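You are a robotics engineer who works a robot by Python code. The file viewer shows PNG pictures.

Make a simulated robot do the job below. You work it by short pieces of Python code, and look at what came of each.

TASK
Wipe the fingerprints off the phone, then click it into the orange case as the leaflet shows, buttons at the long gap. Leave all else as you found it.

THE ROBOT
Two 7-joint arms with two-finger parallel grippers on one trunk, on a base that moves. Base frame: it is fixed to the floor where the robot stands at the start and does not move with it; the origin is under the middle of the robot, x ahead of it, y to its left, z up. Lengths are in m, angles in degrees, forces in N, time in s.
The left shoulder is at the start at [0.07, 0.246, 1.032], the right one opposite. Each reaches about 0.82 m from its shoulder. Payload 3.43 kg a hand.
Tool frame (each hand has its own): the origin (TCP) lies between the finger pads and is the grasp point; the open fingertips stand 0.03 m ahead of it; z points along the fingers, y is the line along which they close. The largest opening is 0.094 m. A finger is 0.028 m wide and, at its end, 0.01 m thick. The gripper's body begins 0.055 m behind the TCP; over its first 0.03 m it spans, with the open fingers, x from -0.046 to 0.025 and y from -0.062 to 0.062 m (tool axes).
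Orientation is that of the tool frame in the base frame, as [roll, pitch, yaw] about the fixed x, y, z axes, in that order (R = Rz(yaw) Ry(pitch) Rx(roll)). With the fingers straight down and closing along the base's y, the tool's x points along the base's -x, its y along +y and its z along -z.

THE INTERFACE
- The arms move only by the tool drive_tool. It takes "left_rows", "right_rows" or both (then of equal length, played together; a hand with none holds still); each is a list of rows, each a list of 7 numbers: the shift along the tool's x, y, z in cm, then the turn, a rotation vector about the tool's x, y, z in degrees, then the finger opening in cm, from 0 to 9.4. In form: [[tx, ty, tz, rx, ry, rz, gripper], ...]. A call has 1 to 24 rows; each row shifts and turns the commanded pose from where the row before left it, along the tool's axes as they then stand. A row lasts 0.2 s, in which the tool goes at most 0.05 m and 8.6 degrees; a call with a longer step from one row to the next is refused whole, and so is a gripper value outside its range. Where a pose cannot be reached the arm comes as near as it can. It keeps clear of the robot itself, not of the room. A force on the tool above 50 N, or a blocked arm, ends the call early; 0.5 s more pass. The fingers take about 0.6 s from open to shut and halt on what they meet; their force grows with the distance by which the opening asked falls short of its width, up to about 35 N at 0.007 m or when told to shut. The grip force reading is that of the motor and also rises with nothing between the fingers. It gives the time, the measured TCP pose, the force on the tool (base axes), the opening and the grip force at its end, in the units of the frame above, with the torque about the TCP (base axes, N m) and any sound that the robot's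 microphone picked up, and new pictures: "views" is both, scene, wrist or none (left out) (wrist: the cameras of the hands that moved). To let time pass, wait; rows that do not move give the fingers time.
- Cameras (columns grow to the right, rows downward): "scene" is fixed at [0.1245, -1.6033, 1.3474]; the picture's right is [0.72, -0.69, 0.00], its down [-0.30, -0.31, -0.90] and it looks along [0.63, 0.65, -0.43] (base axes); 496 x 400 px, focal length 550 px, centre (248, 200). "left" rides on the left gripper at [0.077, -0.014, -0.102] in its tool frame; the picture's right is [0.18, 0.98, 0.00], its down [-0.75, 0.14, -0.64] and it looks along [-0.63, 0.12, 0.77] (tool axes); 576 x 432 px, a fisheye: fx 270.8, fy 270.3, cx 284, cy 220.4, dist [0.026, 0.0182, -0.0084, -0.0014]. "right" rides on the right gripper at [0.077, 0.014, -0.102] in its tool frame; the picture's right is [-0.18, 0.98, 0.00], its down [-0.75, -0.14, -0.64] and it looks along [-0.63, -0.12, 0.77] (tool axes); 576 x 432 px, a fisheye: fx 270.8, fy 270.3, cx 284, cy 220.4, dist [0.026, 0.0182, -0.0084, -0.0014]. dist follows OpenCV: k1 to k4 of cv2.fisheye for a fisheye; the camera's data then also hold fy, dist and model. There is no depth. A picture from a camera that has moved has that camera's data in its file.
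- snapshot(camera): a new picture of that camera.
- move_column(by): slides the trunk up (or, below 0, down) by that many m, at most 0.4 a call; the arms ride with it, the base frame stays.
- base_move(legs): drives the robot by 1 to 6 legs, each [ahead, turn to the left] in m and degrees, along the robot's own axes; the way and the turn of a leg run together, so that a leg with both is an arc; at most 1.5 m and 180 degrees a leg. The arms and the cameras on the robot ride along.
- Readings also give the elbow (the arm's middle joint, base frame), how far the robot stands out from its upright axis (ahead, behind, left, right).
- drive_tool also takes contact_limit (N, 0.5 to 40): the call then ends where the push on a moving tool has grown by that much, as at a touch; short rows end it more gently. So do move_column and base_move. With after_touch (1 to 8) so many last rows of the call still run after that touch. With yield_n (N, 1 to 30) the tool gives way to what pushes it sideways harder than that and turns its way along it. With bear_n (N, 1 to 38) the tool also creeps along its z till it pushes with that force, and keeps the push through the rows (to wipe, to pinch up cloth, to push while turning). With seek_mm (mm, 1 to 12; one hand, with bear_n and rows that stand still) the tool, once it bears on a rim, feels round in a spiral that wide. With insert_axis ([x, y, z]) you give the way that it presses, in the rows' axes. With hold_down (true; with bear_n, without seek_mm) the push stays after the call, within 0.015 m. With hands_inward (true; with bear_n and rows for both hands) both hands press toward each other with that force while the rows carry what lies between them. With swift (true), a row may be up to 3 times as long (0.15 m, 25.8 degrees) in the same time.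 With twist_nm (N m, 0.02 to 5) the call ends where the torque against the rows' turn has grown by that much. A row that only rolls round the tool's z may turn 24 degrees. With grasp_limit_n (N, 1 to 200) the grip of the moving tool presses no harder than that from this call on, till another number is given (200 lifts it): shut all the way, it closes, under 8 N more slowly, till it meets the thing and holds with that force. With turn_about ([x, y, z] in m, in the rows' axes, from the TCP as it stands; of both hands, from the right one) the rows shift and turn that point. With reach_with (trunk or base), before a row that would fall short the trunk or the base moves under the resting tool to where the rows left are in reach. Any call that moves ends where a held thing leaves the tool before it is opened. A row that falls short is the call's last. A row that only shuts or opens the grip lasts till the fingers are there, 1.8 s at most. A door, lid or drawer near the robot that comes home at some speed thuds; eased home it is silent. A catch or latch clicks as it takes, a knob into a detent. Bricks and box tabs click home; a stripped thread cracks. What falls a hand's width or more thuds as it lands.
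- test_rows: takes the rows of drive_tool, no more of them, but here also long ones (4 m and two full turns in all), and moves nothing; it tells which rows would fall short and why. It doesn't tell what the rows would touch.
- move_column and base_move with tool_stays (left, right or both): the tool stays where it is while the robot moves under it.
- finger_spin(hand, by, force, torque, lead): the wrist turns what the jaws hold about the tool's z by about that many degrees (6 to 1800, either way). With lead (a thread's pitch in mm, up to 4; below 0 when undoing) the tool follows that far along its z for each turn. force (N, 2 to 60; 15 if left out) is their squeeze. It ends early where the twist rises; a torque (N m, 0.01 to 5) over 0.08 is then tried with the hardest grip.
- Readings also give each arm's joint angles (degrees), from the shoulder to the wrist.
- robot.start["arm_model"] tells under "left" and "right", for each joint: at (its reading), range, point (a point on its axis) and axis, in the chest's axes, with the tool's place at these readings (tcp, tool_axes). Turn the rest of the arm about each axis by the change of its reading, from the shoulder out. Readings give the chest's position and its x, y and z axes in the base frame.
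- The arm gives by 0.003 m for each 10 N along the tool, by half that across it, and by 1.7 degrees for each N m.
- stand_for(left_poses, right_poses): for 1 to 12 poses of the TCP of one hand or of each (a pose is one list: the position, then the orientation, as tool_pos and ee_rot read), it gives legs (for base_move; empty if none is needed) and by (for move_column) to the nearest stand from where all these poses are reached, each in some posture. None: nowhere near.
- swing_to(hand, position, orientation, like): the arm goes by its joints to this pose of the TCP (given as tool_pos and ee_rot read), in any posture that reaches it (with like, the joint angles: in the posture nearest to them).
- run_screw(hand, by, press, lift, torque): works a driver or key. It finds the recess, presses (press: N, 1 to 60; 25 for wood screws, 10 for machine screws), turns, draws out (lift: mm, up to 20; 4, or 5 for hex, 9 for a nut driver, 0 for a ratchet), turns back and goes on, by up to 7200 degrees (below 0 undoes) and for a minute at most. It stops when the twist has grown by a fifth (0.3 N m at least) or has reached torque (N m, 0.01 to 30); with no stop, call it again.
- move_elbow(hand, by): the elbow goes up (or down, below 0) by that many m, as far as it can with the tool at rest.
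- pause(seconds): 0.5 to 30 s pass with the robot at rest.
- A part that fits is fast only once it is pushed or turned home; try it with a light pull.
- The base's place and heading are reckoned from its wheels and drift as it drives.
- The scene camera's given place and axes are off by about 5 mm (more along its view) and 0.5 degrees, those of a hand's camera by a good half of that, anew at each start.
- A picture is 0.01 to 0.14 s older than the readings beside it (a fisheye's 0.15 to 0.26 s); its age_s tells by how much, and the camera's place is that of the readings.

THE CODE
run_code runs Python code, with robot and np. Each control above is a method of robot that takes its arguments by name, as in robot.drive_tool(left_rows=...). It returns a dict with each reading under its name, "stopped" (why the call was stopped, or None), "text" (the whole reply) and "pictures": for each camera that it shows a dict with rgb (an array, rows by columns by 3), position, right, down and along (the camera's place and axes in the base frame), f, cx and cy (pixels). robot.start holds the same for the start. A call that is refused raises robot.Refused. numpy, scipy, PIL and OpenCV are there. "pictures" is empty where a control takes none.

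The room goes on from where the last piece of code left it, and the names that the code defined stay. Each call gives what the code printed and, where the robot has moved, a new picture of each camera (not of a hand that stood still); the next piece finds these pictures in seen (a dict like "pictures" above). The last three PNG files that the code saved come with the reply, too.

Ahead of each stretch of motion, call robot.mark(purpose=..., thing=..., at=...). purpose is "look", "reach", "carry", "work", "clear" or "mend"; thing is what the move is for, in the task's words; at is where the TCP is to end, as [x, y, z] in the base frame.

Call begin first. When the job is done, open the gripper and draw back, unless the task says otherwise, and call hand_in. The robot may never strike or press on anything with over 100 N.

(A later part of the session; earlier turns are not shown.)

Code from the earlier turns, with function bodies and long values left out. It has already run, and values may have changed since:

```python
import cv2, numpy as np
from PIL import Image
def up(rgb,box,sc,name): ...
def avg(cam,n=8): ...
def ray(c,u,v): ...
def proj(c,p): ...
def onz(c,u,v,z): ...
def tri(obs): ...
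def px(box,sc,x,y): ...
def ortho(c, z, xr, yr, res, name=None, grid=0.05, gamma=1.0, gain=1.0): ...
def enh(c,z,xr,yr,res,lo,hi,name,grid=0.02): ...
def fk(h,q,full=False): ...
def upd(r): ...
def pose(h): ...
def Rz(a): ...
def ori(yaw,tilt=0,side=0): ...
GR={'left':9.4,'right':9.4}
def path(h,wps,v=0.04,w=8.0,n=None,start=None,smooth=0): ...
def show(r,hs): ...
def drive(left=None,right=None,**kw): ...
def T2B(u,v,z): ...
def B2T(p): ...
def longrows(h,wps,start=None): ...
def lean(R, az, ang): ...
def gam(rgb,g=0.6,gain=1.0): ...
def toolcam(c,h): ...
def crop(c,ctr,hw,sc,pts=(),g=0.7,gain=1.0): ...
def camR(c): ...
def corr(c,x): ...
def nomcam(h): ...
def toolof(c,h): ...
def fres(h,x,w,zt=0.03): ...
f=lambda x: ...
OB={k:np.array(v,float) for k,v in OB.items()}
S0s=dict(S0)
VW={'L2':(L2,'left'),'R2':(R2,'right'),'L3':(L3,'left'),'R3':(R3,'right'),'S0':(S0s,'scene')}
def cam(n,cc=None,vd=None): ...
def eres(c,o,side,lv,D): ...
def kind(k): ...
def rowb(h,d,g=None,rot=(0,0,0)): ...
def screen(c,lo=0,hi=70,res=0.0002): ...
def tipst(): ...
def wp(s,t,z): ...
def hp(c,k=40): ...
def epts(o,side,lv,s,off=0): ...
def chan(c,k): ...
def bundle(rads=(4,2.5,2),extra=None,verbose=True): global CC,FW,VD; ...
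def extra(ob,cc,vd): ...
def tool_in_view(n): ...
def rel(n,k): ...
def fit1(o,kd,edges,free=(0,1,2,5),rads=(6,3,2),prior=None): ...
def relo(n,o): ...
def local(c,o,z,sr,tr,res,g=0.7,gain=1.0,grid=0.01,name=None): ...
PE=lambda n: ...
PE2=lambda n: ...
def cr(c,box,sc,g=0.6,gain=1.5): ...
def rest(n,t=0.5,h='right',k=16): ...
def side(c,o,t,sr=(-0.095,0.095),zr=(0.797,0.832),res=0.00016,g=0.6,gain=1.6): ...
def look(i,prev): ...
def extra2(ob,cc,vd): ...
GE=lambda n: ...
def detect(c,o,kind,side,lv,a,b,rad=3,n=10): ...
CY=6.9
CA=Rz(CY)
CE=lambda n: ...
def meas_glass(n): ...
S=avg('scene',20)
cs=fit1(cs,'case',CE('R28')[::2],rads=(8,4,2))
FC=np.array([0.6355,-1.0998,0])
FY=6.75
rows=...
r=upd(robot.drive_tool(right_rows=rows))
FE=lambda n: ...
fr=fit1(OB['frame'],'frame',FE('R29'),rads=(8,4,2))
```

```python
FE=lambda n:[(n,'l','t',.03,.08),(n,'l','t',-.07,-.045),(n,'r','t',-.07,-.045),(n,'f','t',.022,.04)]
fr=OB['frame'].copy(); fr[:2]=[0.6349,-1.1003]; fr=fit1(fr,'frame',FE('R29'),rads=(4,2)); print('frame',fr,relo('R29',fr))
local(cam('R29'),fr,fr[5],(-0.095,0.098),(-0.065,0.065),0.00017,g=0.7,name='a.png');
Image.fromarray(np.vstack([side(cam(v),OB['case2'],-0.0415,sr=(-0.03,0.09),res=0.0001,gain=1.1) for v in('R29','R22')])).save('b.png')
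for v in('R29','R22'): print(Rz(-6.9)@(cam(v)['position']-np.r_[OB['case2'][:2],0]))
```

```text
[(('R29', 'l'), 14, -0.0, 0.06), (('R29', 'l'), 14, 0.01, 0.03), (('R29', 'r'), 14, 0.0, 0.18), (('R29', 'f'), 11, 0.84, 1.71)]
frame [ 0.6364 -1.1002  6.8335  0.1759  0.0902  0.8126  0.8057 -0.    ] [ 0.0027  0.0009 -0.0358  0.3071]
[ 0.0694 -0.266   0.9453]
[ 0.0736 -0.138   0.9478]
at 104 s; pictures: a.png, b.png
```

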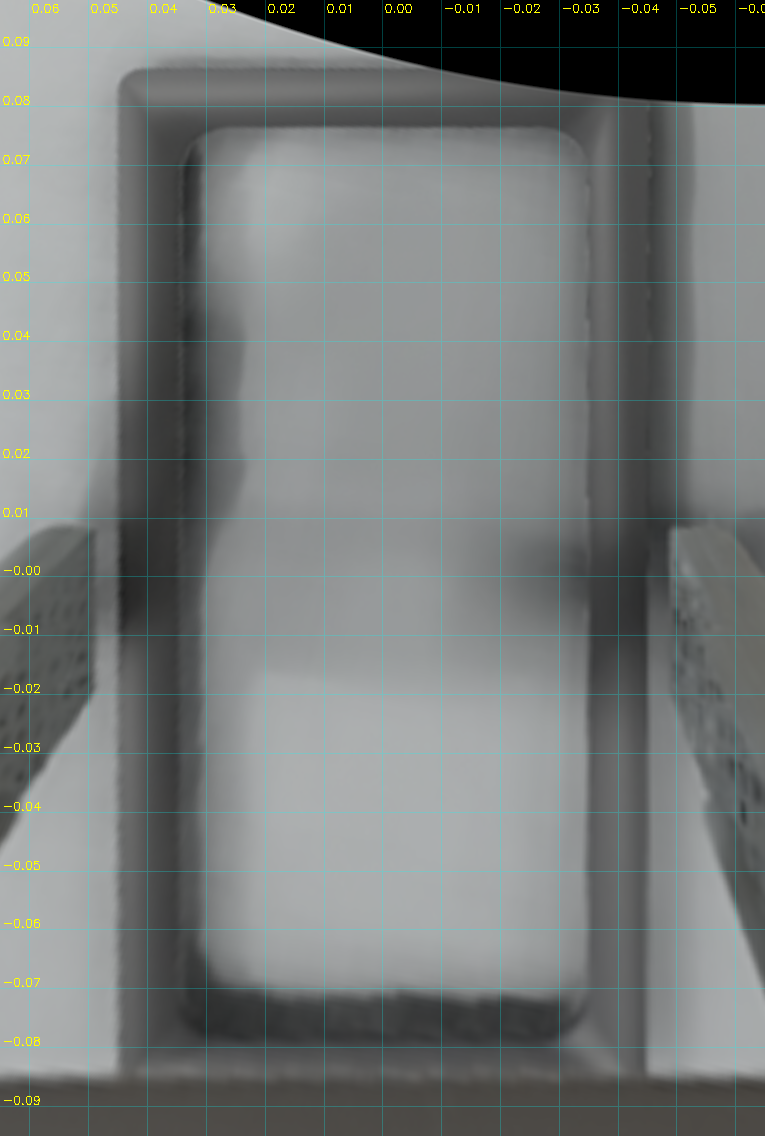

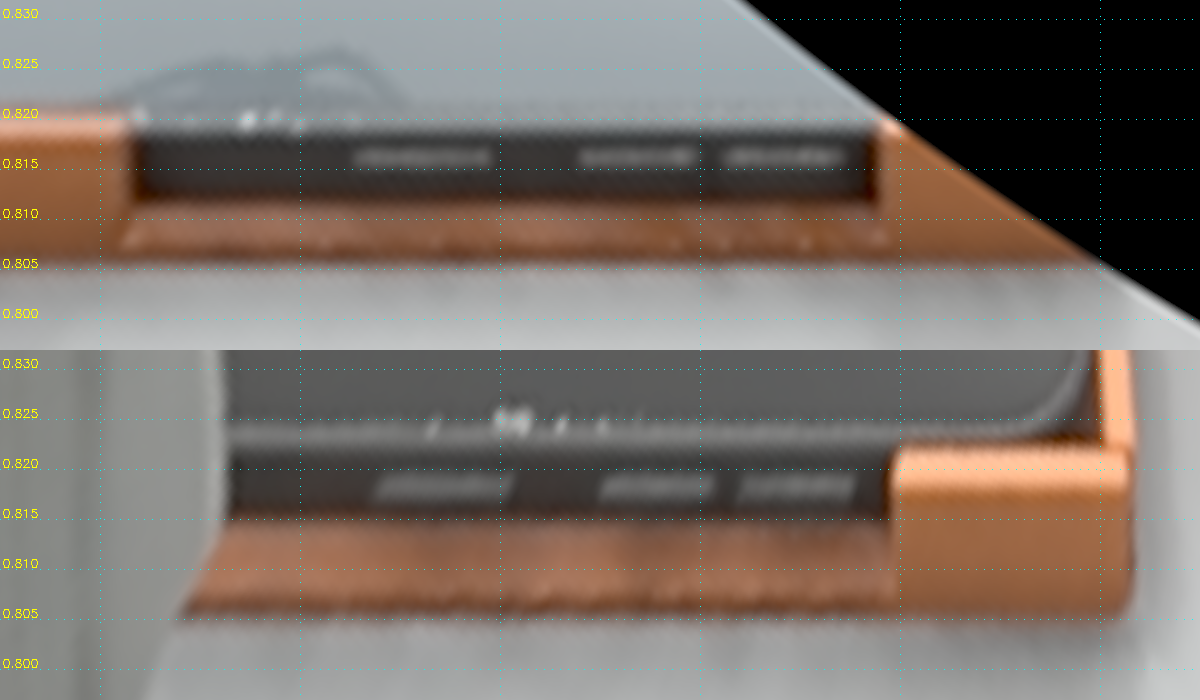

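```python
d=Rz(FY)@np.array([0.0009,0.0007,0])
r=drive(right=[rowb('right',d+[0,0,-0.0008],None,(0,0,0.25))]+[rowb('right',(0,0,-0.0017))]*5+[rowb('right',(0,0,0))]*2,contact_limit=3)
VW['R30']=(avg('right',16),'right')
def chan(c,k):
    im=np.asarray(c['rgb'],float)
    return {'mat':im[...,0]-im[...,2],'case':im[...,2]-0.55*im[...,0],'win':-im.mean(2)}.get(k,im.mean(2))
def meas_frame(n,guess=None):
    p,R=tool_in_view(n); o=OB['frame'].copy(); o[:2]=p[:2]; o[2]=np.degrees(np.arctan2(R[1,0],R[0,0])); o[5]=p[2]-0.0265 if guess is None else guess
    o=fit1(o,'frame',[(n,'l','t',.03,.075),(n,'l','t',-.062,-.045),(n,'r','t',-.062,-.045)],free=(1,2,5),rads=(6,3,2))
    w=o.copy(); w[3]=0.156; w=fit1(w,'win',[(n,'f','t',-.015,.025)],free=(0,),rads=(8,2)); o[0]=w[0]
    o=fit1(o,'frame',[(n,'l','t',.03,.075),(n,'l','t',-.062,-.045),(n,'r','t',-.062,-.045)],free=(1,2,5),rads=(2,))
    return o
fr=meas_frame('R30',0.8125); print(fr,relo('R30',fr))
local(cam('R30'),fr,fr[5],(-0.095,0.098),(-0.065,0.065),0.00017,g=0.7,name='a.png');
```

```text
time_s: 105.9
left_tool_pos: [0.7673, -0.4806, 0.9331]
left_ee_rot: [180.0, -19.8, 3.3]
left_force: [-0.1, 0.7, 0.3]
left_mean force: [-0.44, -0.06, -0.29]
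left_ft_torque: [0.01, 0.03, -0.01]
left_width: 0.0586
left_grip_force: 0.0
left_joint angles: [124.8, 44.9, 49.9, 78.6, 87.1, 75.2, 3.0]
left_elbow: [0.3785, -0.4053, 1.1458]
right_tool_pos: [0.634, -1.0992, 0.8395]
right_ee_rot: [-179.7, -0.1, 6.5]
right_force: [0.2, -0.2, -0.4]
right_mean force: [0.23, 0.07, 0.15]
right_ft_torque: [0.0, -0.01, 0.03]
right_width: 0.0936
right_grip_force: 0.1
right_joint angles: [113.4, 65.7, 62.8, 114.9, -54.3, -96.8, -105.7]
right_elbow: [0.4045, -1.3393, 1.0797]
right joints allow a turn about the tool's z of: [360.0, -70.0]
trunk travel left (down, up): [-0.615, 0.225]
robot x, y, heading: [0.1577, -0.8584, 5.0]
stands out: [0.704, 0.272, 0.511, 0.573]
chest position: [0.1552, -0.8617, 1.0359]
chest axes: [[0.9963, 0.086, -0.0001], [-0.086, 0.9963, 0.0], [0.0001, 0.0, 1.0]]
[(('R30', 'l'), 14, -0.0, 0.06), (('R30', 'l'), 14, 0.0, 0.09), (('R30', 'r'), 14, -0.0, 0.1)]
[(('R30', 'f'), 14, 0.0, 0.08)]
[(('R30', 'l'), 14, -0.0, 0.07), (('R30', 'l'), 14, 0.01, 0.09), (('R30', 'r'), 14, -0.0, 0.09)]
[ 0.633  -1.0993  6.8755  0.1759  0.0902  0.8117  0.8048 -0.    ] [ 0.0008  0.0001 -0.0273  0.2987]
at 106 s; pictures: scene, right, a.png
```

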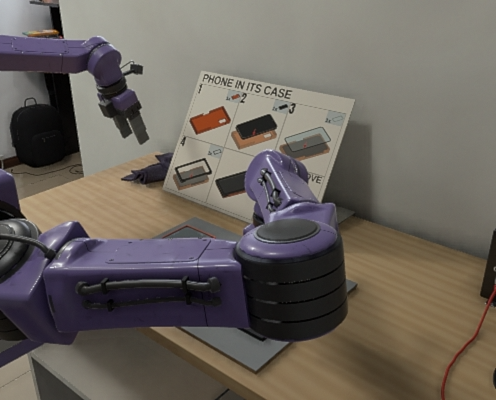

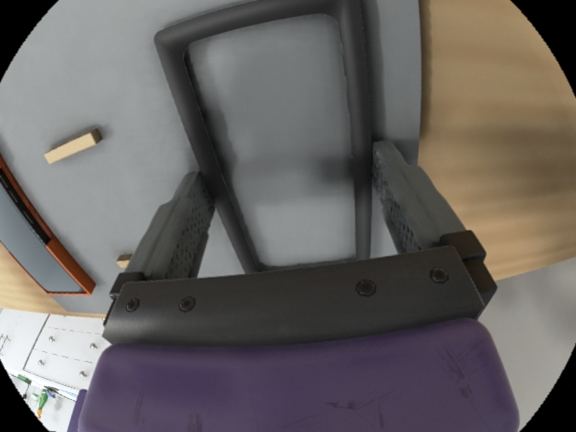

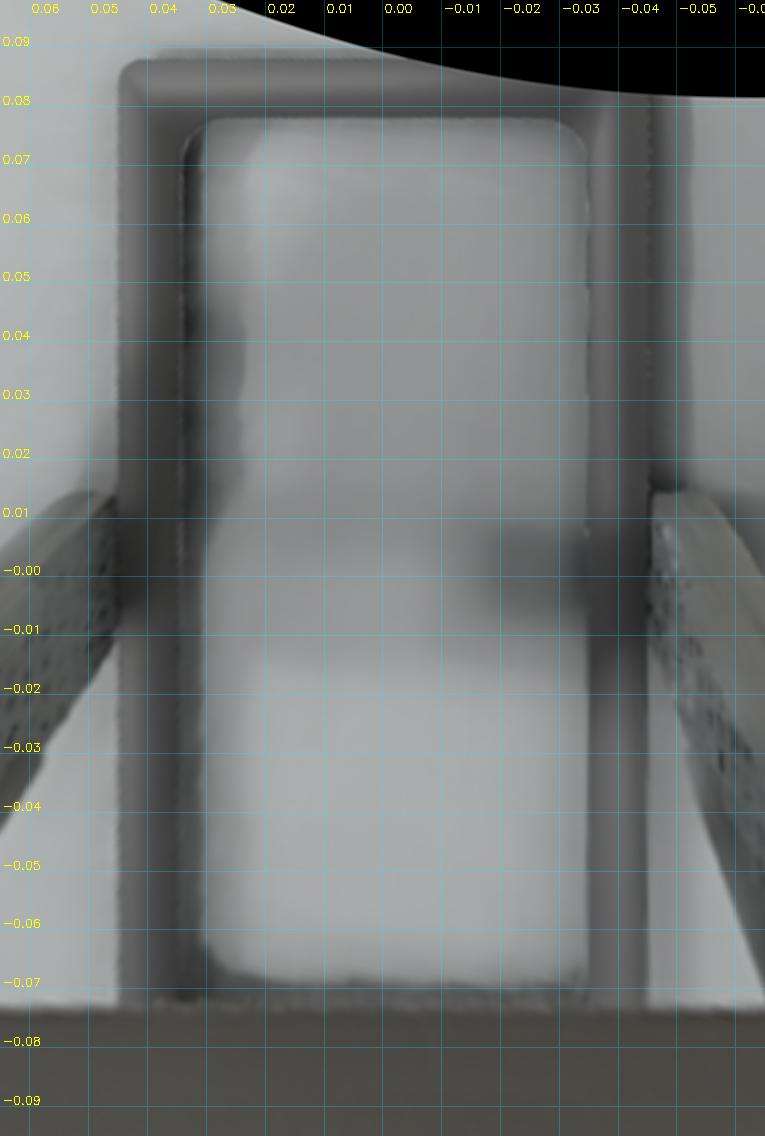

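```python
r=upd(robot.drive_tool(right_rows=[rowb('right',(0.0004,0,-0.0012)),rowb('right',(0,0,0)),rowb('right',(0,0,0),0)],grasp_limit_n=25)); GR['right']=0; print(r['stopped'],r.get('heard'),r['right_width'],r['right_grip_force'],r['right_force'])
if 0.085<r['right_width']<0.093:
    CY=6.75; CCEN=np.array([0.6055,-0.8503,0])
    robot.mark(purpose='carry',thing='black frame',at=[0.6055,-0.8503,0.849])
    rows=path('right',[((0.634,-1.096,0.868),ori(CY),None,0.012),(CCEN+[0,-0.005,0.874],ori(CY),None,0.035),(CCEN+[0,0,0.857],ori(CY),None,0.005)],smooth=1)
    r=upd(robot.drive_tool(right_rows=rows)); print(r['stopped'],r.get('heard'),r['right_width'],r['right_grip_force'])
    rest('R31',k=24)
    fr=meas_frame('R31'); print(fr,relo('R31',fr))
    Image.fromarray(np.hstack([local(cam('R31'),fr,z,(-0.095,0.098),(-0.056,0.056),0.00018,g=0.7) for z in(fr[5],0.8185)])).save('a.png')
    S=avg('scene',20); up(gam(S['rgb'],0.6,1.5),(115,215,225,285),9,'c.png')
```

```text
None None 0.089 20.9 [0.0, 0.7, 0.1]
None None 0.089 21.9
111.1 [0.6056, -0.8497, 0.8548] [179.9, 0.0, 7.1] [0.34, -0.12, -0.1] [0.01, 0.02, 0.01] 0.089 None
[ 0.606  -0.8483  0.8573]
[(('R31', 'l'), 14, -0.02, 0.08), (('R31', 'l'), 14, 0.02, 0.08), (('R31', 'r'), 14, -0.0, 0.13)]
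[(('R31', 'f'), 14, 0.0, 0.1)]
[(('R31', 'l'), 14, -0.02, 0.08), (('R31', 'l'), 14, 0.02, 0.08), (('R31', 'r'), 14, -0.0, 0.15)]
[ 0.606  -0.8481  7.1734  0.1759  0.0902  0.8318  0.8065 -0.    ] [ 0.      0.0002 -0.0256  0.1493]
at 111 s; pictures: scene, right, a.png, c.png
```

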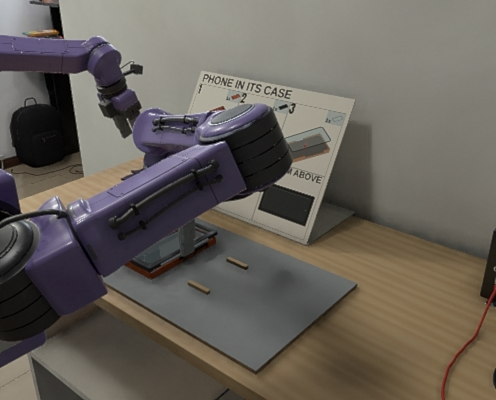

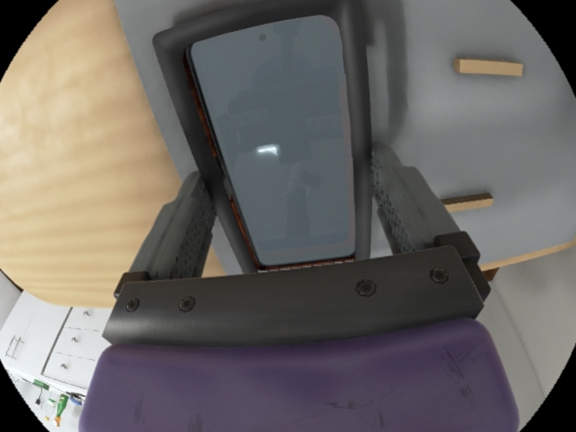

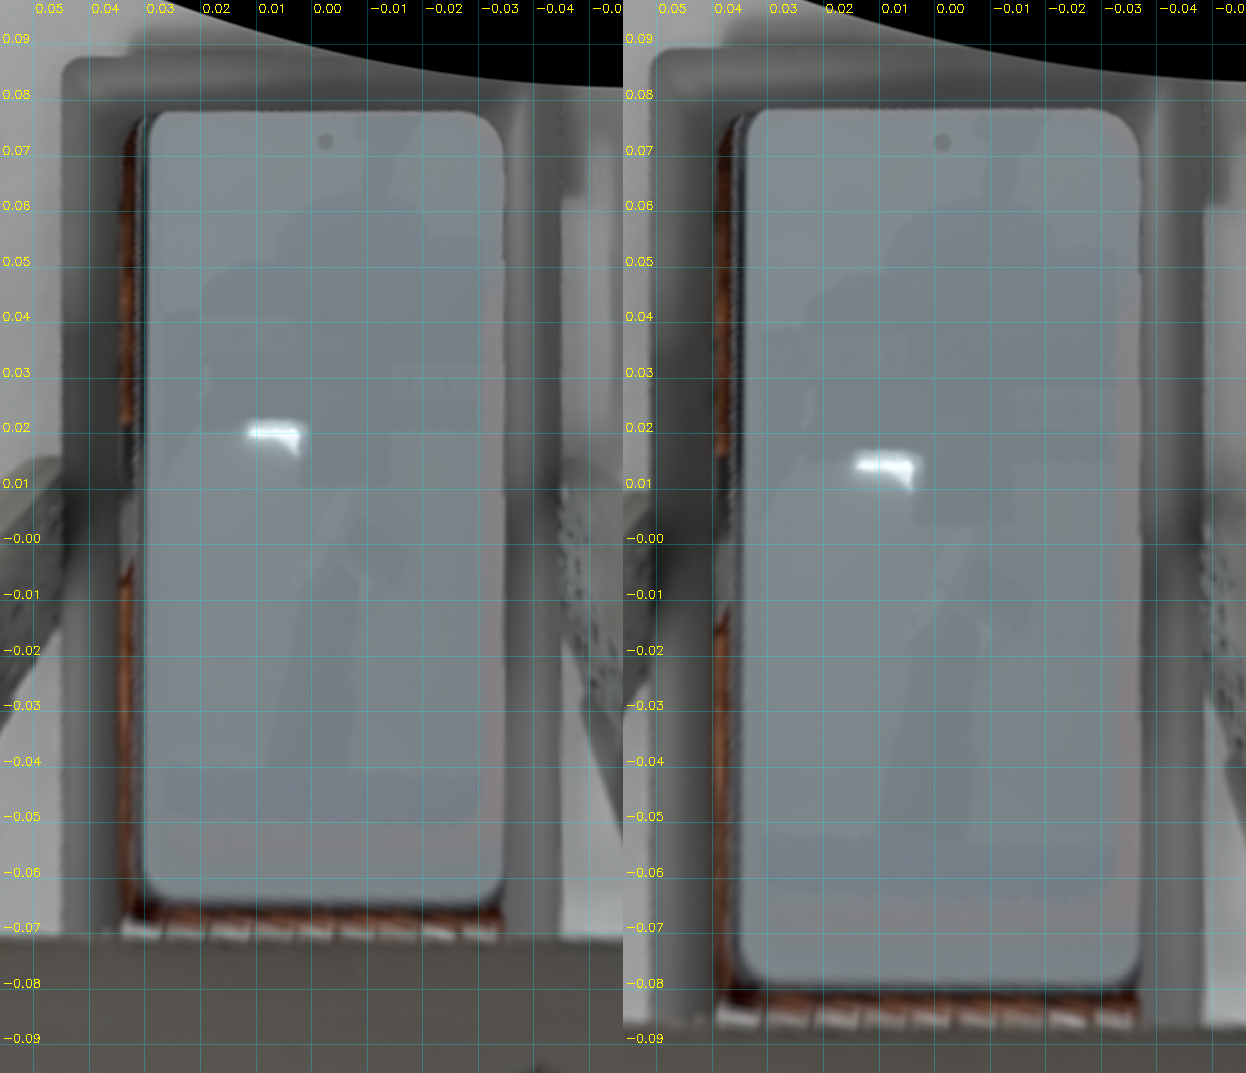

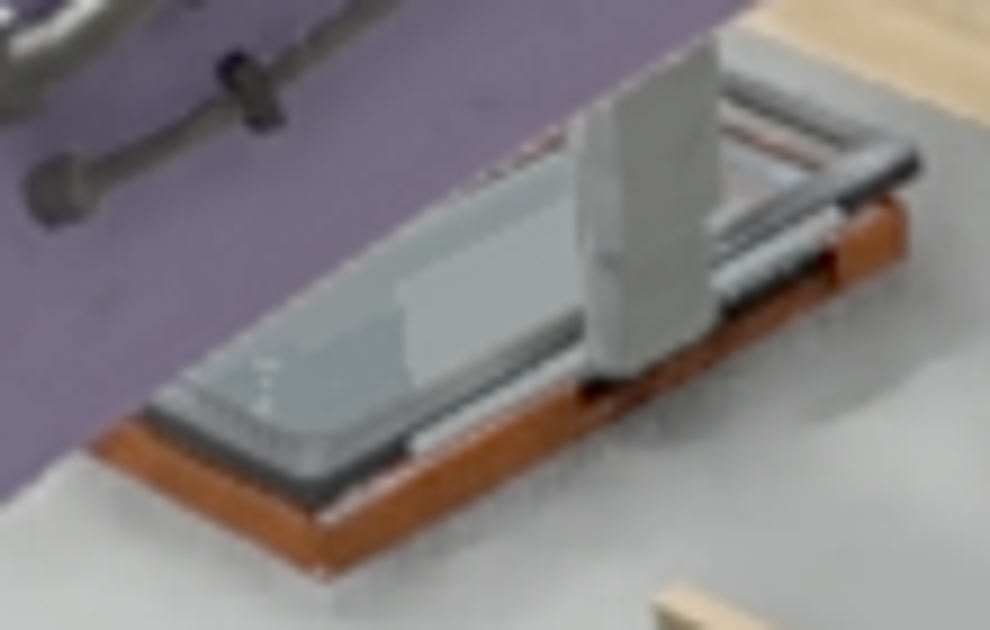

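```python
robot.mark(purpose='work',thing='black frame onto the orange case',at=[0.606,-0.851,0.847])
d=CA@np.array([0.0004,-0.0015,0])
r=drive(right=[rowb('right',d*0.7+[0,0,-0.0005],None,(0,0,-0.3)),rowb('right',d*0.3+[0,0,-0.001],None,(0,0,-0.15))]+[rowb('right',(0,0,-0.0013))]*10,contact_limit=5)
VW['R32']=(avg('right',16),'right'); fr=meas_frame('R32'); print(fr,relo('R32',fr))
local(cam('R32'),fr,0.8185,(-0.095,0.098),(-0.056,0.056),0.00018,g=0.7,name='a.png')
S=avg('scene',30); S['position']=S0s['position']; VW['S32']=(S,'scene'); up(gam(S['rgb'],0.6,1.5),(115,215,225,285),9,'c.png')
```

```text
time_s: 113.9
left_tool_pos: [0.7674, -0.4804, 0.9329]
left_ee_rot: [180.0, -20.0, 3.3]
left_force: [0.2, 0.1, 0.2]
left_ft_torque: [0.02, 0.02, -0.03]
left_width: 0.0586
left_grip_force: 0.0
left_joint angles: [124.8, 44.9, 49.9, 78.6, 87.1, 75.2, 3.0]
left_elbow: [0.3785, -0.4053, 1.1458]
right_tool_pos: [0.6054, -0.8503, 0.8467]
right_ee_rot: [-180.0, 0.0, 6.5]
right_force: [-0.5, 0.5, -1.4]
right_ft_torque: [0.03, -0.03, -0.01]
right_width: 0.089
right_grip_force: 21.6
right_joint angles: [110.4, 22.7, 69.0, 102.7, -48.1, -88.0, -81.6]
right_elbow: [0.5164, -1.1625, 1.1197]
right joints allow a turn about the tool's z of: [260.0, -130.0]
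trunk travel left (down, up): [-0.615, 0.225]
robot x, y, heading: [0.1577, -0.8584, 5.0]
stands out: [0.704, 0.272, 0.512, 0.4]
chest position: [0.1553, -0.8615, 1.0356]
chest axes: [[0.9963, 0.0861, -0.0003], [-0.0861, 0.9963, -0.0002], [0.0002, 0.0002, 1.0]]
heard: snap
stopped in row 12 (right hand): the force on the tool changed by as much as was asked; the commanded pose now lies on the row's line, as far along as the tool got
[(('R32', 'l'), 14, -0.01, 0.06), (('R32', 'l'), 14, 0.02, 0.08), (('R32', 'r'), 14, -0.0, 0.13)]
[(('R32', 'f'), 14, 0.0, 0.09)]
[(('R32', 'l'), 14, -0.02, 0.09), (('R32', 'l'), 14, 0.02, 0.08), (('R32', 'r'), 14, -0.0, 0.13)]
[ 0.6053 -0.8507  6.742   0.1759  0.0902  0.822   0.8065 -0.    ] [ 0.      0.0003 -0.0255  0.1828]
at 114 s; pictures: scene, right, a.png, c.png
```

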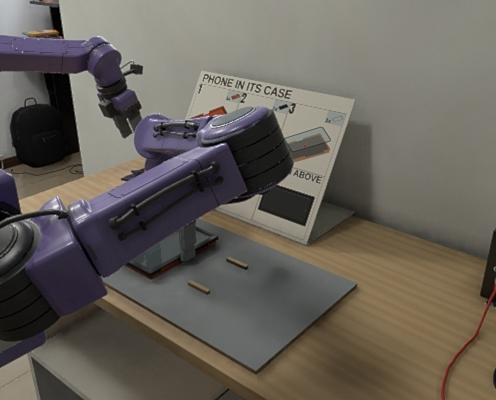

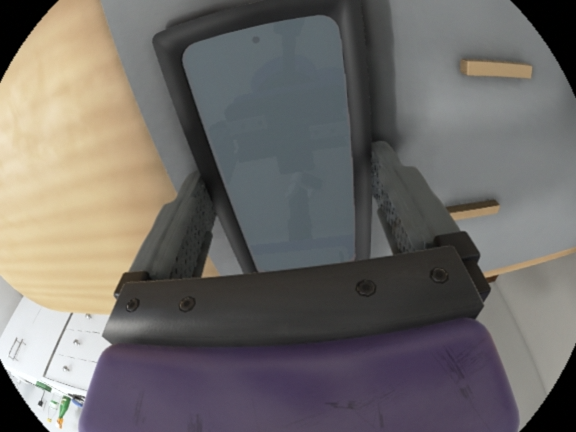

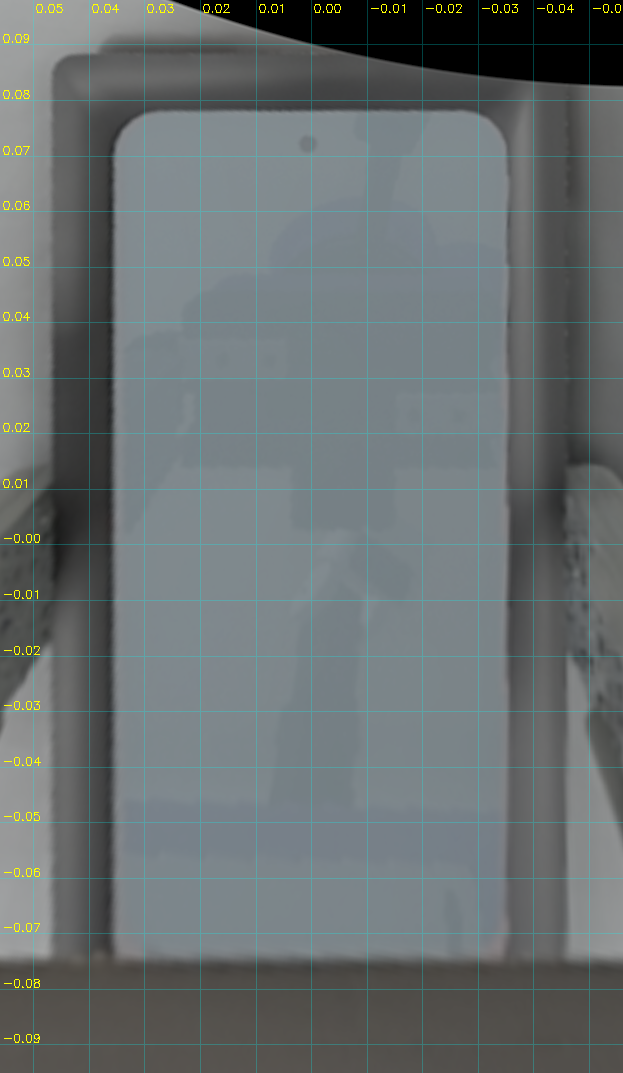

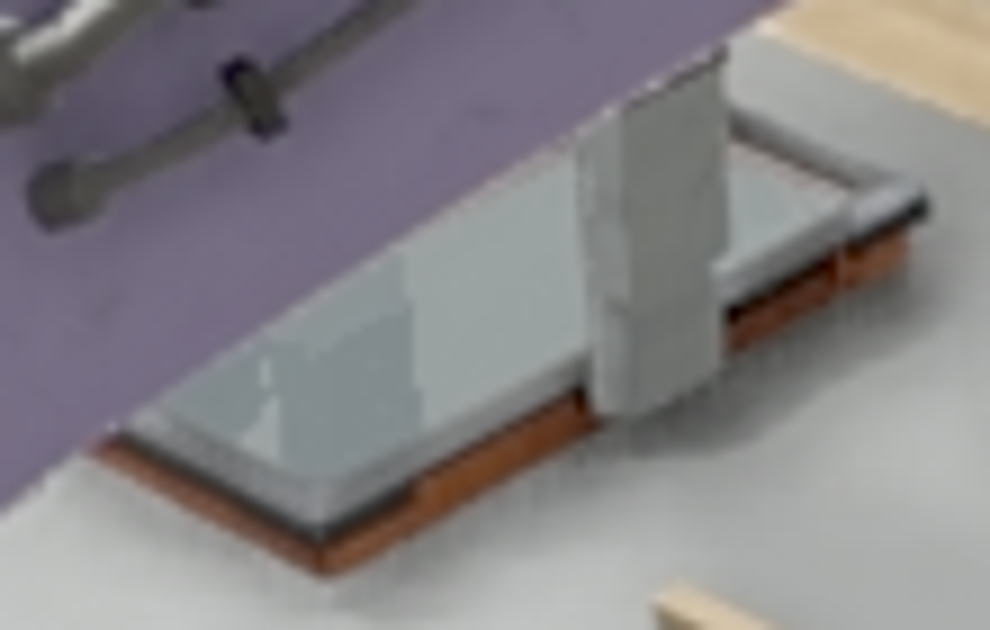

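```python
r=upd(robot.drive_tool(right_rows=[rowb('right',(0,0,-0.0018))]*6,contact_limit=15)); print(r['stopped'],r.get('heard'),r['right_tool_pos'],r['right_force'],r['right_ft_torque'])
S=avg('scene',30); S['position']=S0s['position']; VW['S33']=(S,'scene')
r=drive(right=[rowb('right',(0,0,0.0027))]*2+[rowb('right',(0,0,0))]*4)
S=avg('scene',30); S['position']=S0s['position']; VW['S34']=(S,'scene'); up(gam(S['rgb'],0.6,1.5),(115,215,225,285),9,'c.png')
VW['R34']=(avg('right',16),'right'); fr=meas_frame('R34'); print(fr,relo('R34',fr))
Image.fromarray(np.vstack([side(cam(n),OB['case2'],-0.0415) for n in('S21','S32','S33','S34')])).save('a.png')
```

```text
stopped in row 6 (right hand): the force on the tool changed by as much as was asked; the commanded pose now lies on the row's line, as far along as the tool got None [0.6055, -0.8505, 0.8466] [-0.9, -0.4, 1.0] [0.08, -0.05, 0.03]
time_s: 116.9
left_tool_pos: [0.7675, -0.4805, 0.933]
left_ee_rot: [-179.9, -19.8, 3.3]
left_force: [0.0, -0.4, 0.0]
left_mean force: [0.01, -0.13, 0.04]
left_ft_torque: [-0.02, 0.0, 0.03]
left_width: 0.0586
left_grip_force: 0.1
left_joint angles: [124.8, 44.9, 49.9, 78.6, 87.1, 75.2, 3.0]
left_elbow: [0.3785, -0.4053, 1.1458]
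right_tool_pos: [0.6064, -0.8513, 0.8508]
right_ee_rot: [179.9, 0.1, 6.5]
right_force: [0.2, 0.5, -3.2]
right_mean force: [-0.2, -0.2, -2.63]
right_ft_torque: [0.02, 0.02, 0.0]
right_width: 0.089
right_grip_force: 20.6
right_joint angles: [111.1, 22.6, 68.8, 102.5, -47.2, -88.2, -81.9]
right_elbow: [0.5143, -1.1633, 1.1274]
right joints allow a turn about the tool's z of: [250.0, -130.0]
trunk travel left (down, up): [-0.615, 0.225]
robot x, y, heading: [0.1577, -0.8584, 5.0]
stands out: [0.704, 0.272, 0.511, 0.399]
chest position: [0.1555, -0.8615, 1.0357]
chest axes: [[0.9963, 0.086, -0.0004], [-0.086, 0.9963, -0.0001], [0.0004, 0.0001, 1.0]]
[(('R34', 'l'), 14, -0.02, 0.09), (('R34', 'l'), 14, 0.02, 0.06), (('R34', 'r'), 14, -0.0, 0.13)]
[(('R34', 'f'), 14, 0.0, 0.1)]
[(('R34', 'l'), 14, -0.01, 0.08), (('R34', 'l'), 14, 0.02, 0.06), (('R34', 'r'), 14, -0.0, 0.14)]
[ 0.6058 -0.8501  6.5967  0.1759  0.0902  0.8253  0.8065 -0.    ] [ 0.      0.0002 -0.0255  0.1529]
at 117 s; pictures: scene, right, c.png, a.png
```

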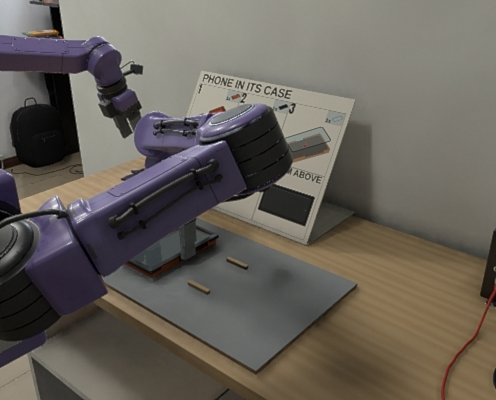

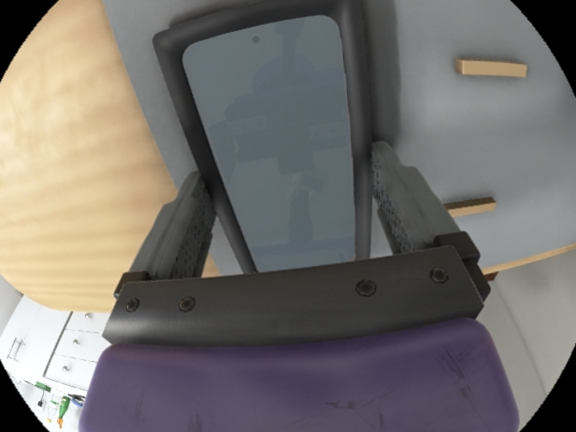

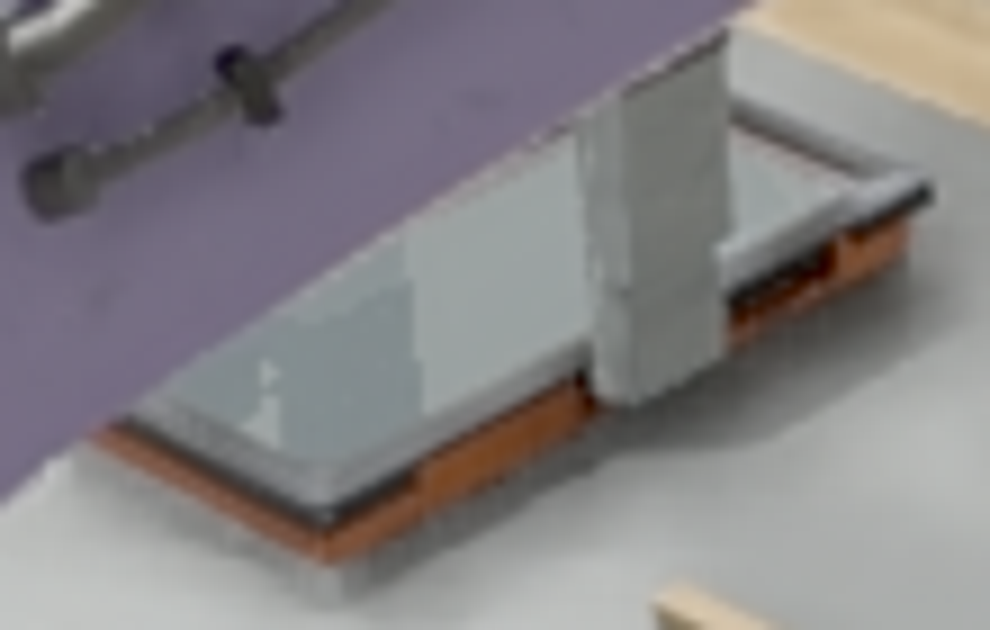

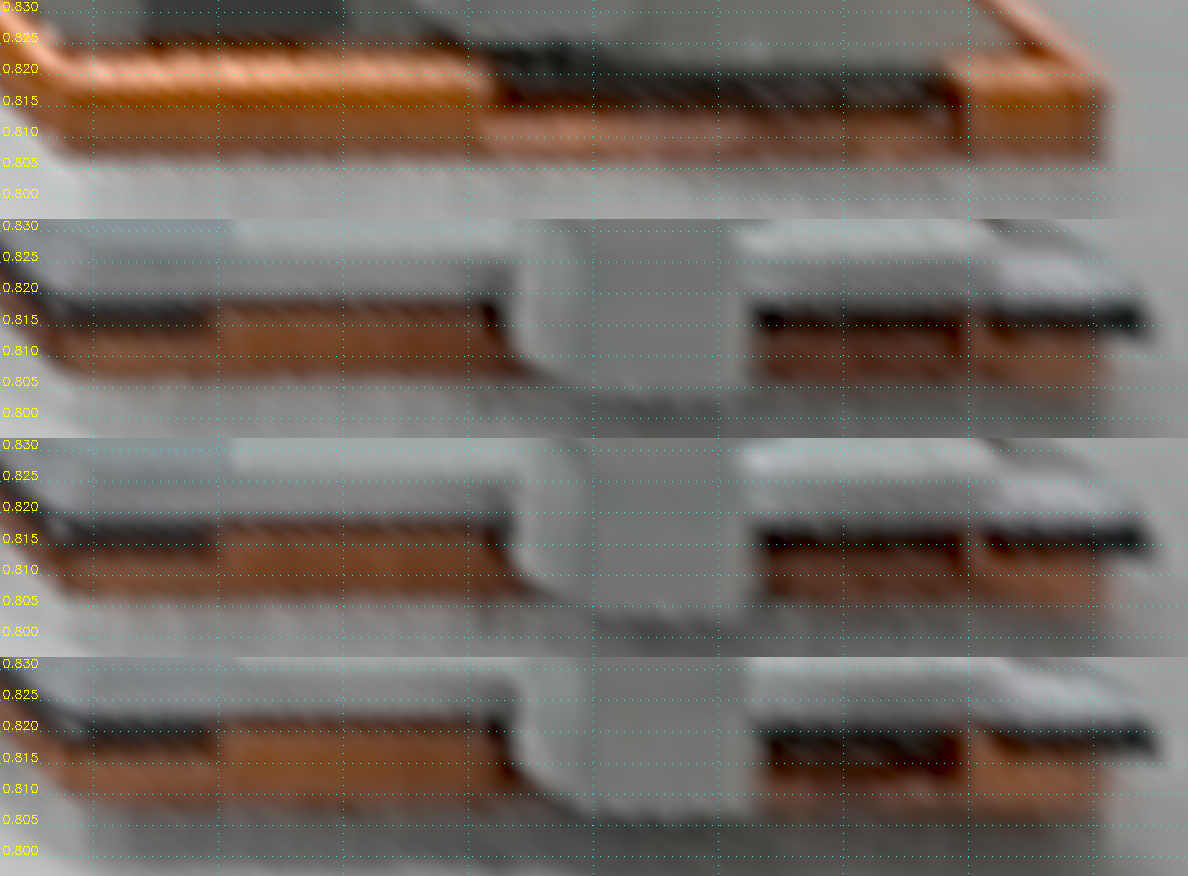

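```python
robot.mark(purpose='carry',thing='phone in its case',at=[0.6055,-0.8505,0.8467])
r=upd(robot.drive_tool(right_rows=[rowb('right',(0,0,-0.0014))]*4+[rowb('right',(0,0,0))]*2,contact_limit=6)); print(r['stopped'],r.get('heard'),r['right_tool_pos'],r['right_force'])
if r['right_tool_pos'][2]<0.8485:
    robot.mark(purpose='clear',thing='phone in its case',at=[0.57,-0.95,0.94])
    r=upd(robot.drive_tool(right_rows=[[0,0,0,0,0,0,9.4]],grasp_limit_n=200)); GR['right']=9.4; print(r['right_width'],r.get('heard'))
    p=pose('right')[0]
    rr=path('right',[(p+[0,0,0.008],None,None,0.008),(p+[0,0,0.026],None,None,0.018),((0.59,-0.89,0.915),ori(CY,14),None,0.03),((0.57,-0.95,0.94),ori(CY,28),None,0.025)])
    lr=path('left',[((0.68,-0.5,0.96),None,9.4)],n=len(rr))
    r=drive(left=lr,right=rr)
    rest('R35'); VW['L35']=(avg('left',8),'left')
    S=avg('scene',20); up(gam(S['rgb'],0.8,1.2),(0,0,496,400),2,'c.png')
    Image.fromarray(cr(VW['R35'][0],(60,30,330,290),4,0.7,1)).save('a.png')
    ortho(cam('R35'),0.805,(0.42,0.86),(-1.25,-0.68),0.0005,'b.png')
```

```text
None None [0.6061, -0.851, 0.8475] [1.2, 0.6, 1.8]
0.0941 None
time_s: 120.9
left_tool_pos: [0.6801, -0.5024, 0.9591]
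left_ee_rot: [-179.8, -19.9, 3.3]
left_force: [0.3, 0.5, 0.0]
left_ft_torque: [0.05, 0.02, -0.01]
left_width: 0.0942
left_grip_force: 0.1
left_joint angles: [139.8, 57.5, 45.5, 102.8, 78.9, 81.4, 11.9]
left_elbow: [0.3089, -0.3682, 1.1526]
right_tool_pos: [0.5684, -0.951, 0.9399]
right_ee_rot: [179.9, -28.5, 6.6]
right_force: [0.2, -0.2, 0.3]
right_ft_torque: [-0.04, 0.01, 0.02]
right_width: 0.0941
right_grip_force: 0.1
right_joint angles: [131.4, 49.6, 66.8, 138.3, -68.4, -88.2, -68.2]
right_elbow: [0.4269, -1.2856, 1.1657]
left joints allow a turn about the tool's z of: [180.0, -160.0]
right joints allow a turn about the tool's z of: [260.0, -110.0]
trunk travel left (down, up): [-0.615, 0.225]
robot x, y, heading: [0.1577, -0.8584, 5.0]
stands out: [0.615, 0.272, 0.558, 0.521]
chest position: [0.156, -0.8614, 1.035]
chest axes: [[0.9963, 0.086, -0.0004], [-0.086, 0.9963, -0.0003], [0.0004, 0.0003, 1.0]]
121.4 [0.5685, -0.9508, 0.9397] [179.8, -28.4, 6.6] [0.04, 0.06, -0.15] [0.01, -0.03, 0.0] 0.0941 None
[ 0.5687 -0.9497  0.9397]
at 121 s; pictures: scene, right, left, c.png, a.png, b.png
```

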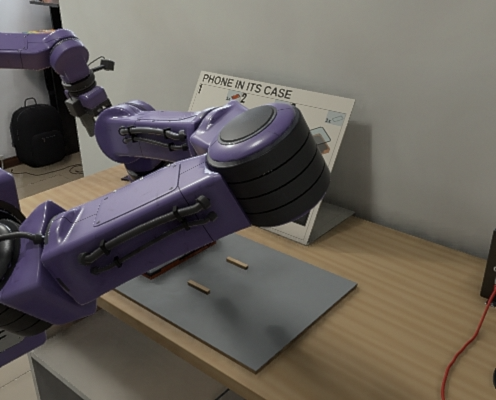

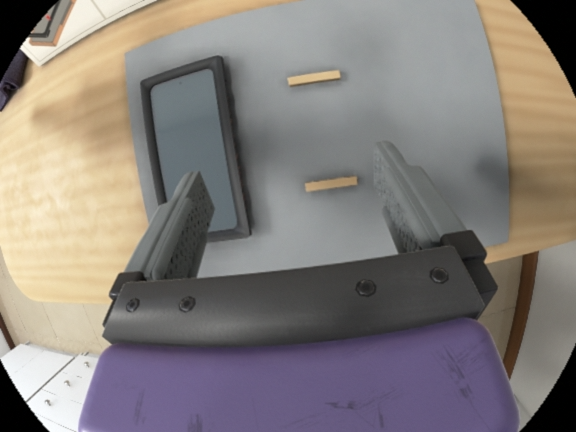

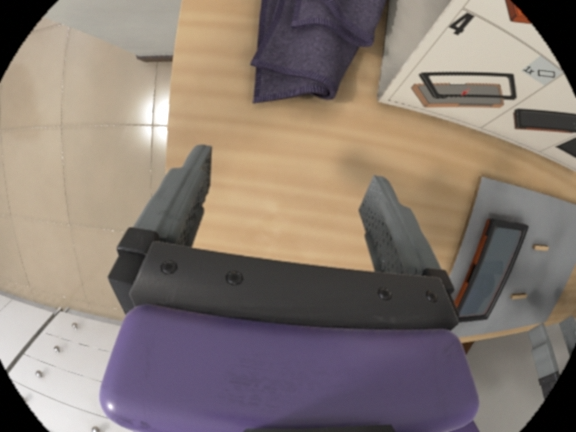

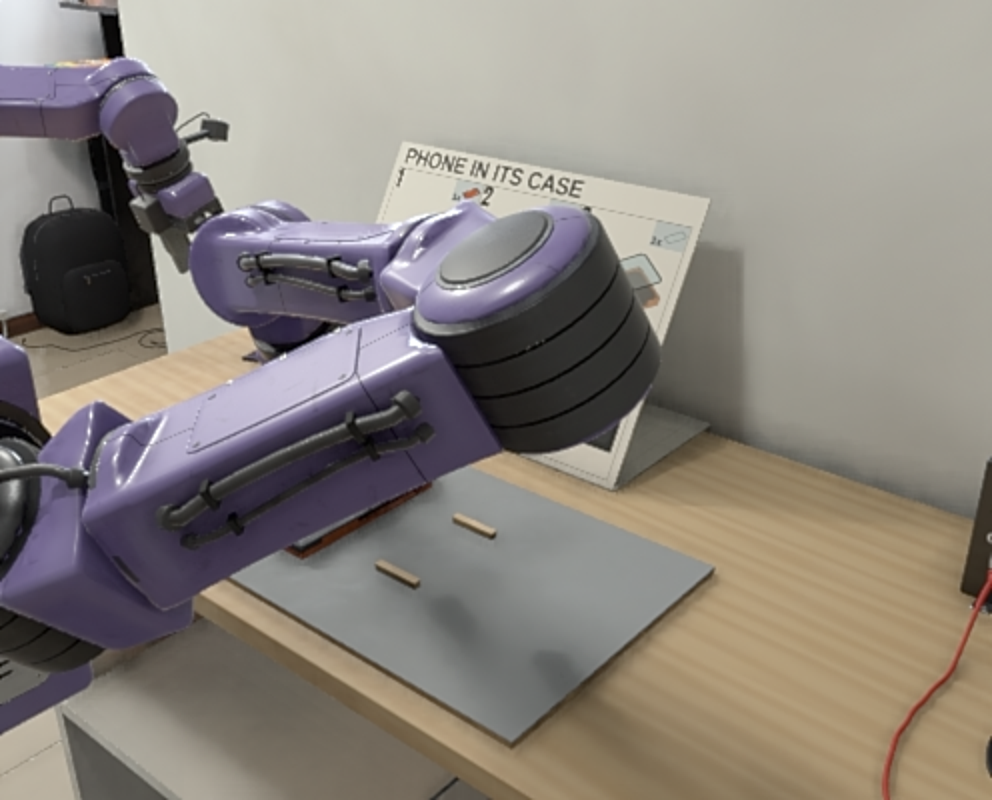

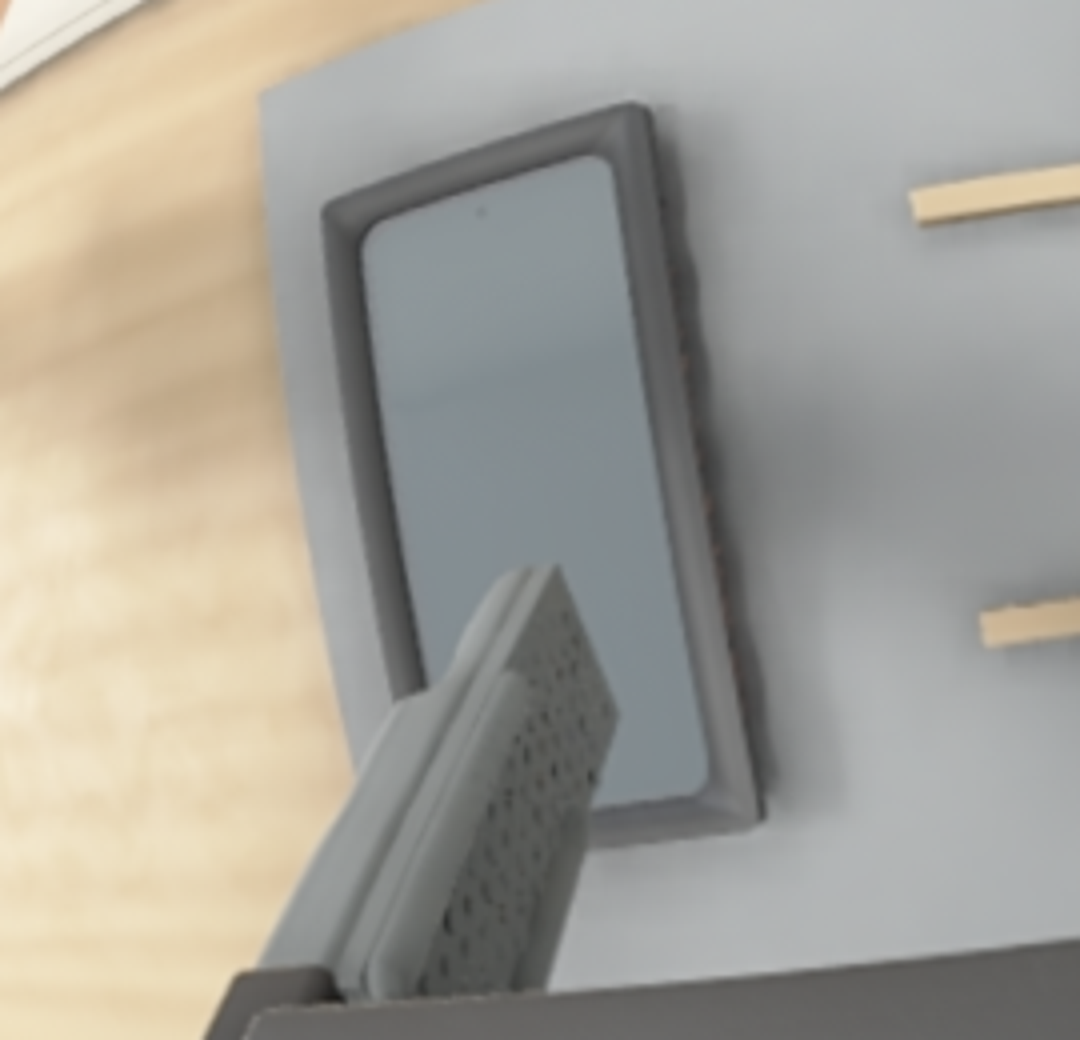

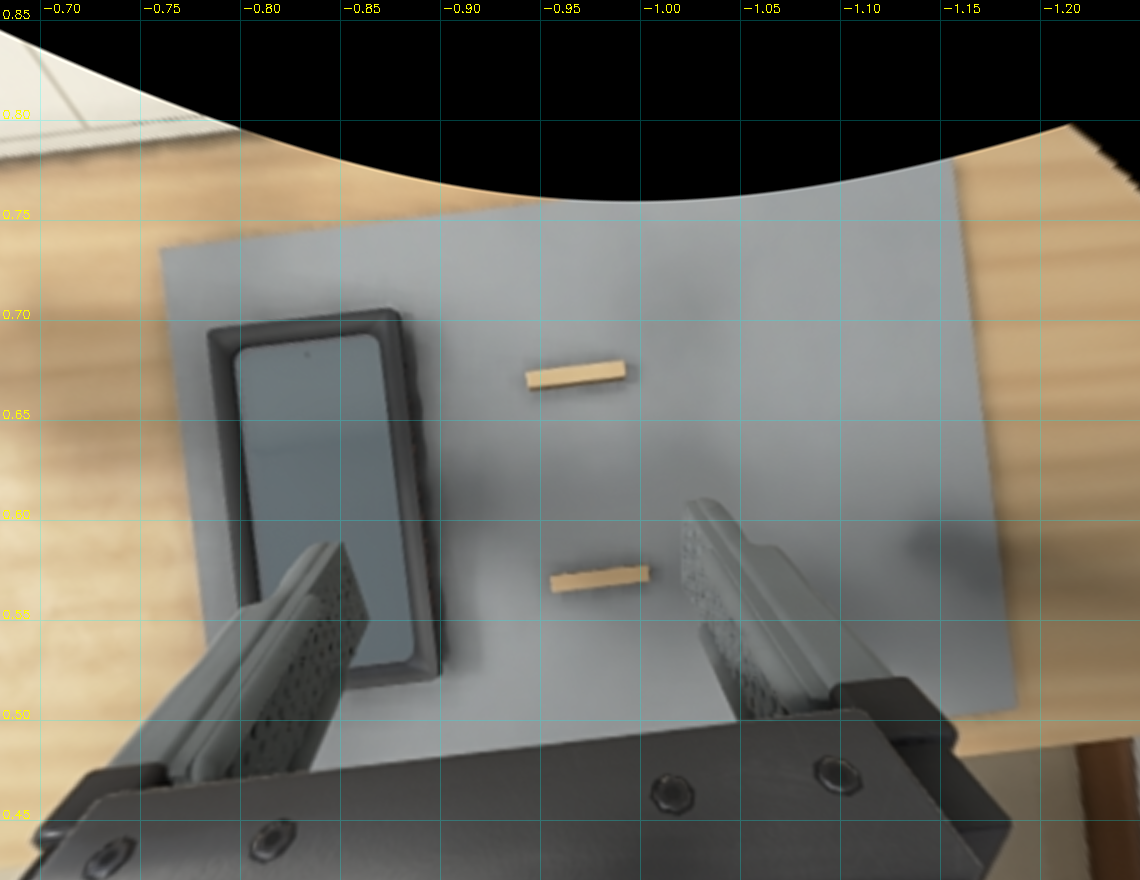

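Request:
hand_in()

```text
Handed in.
```

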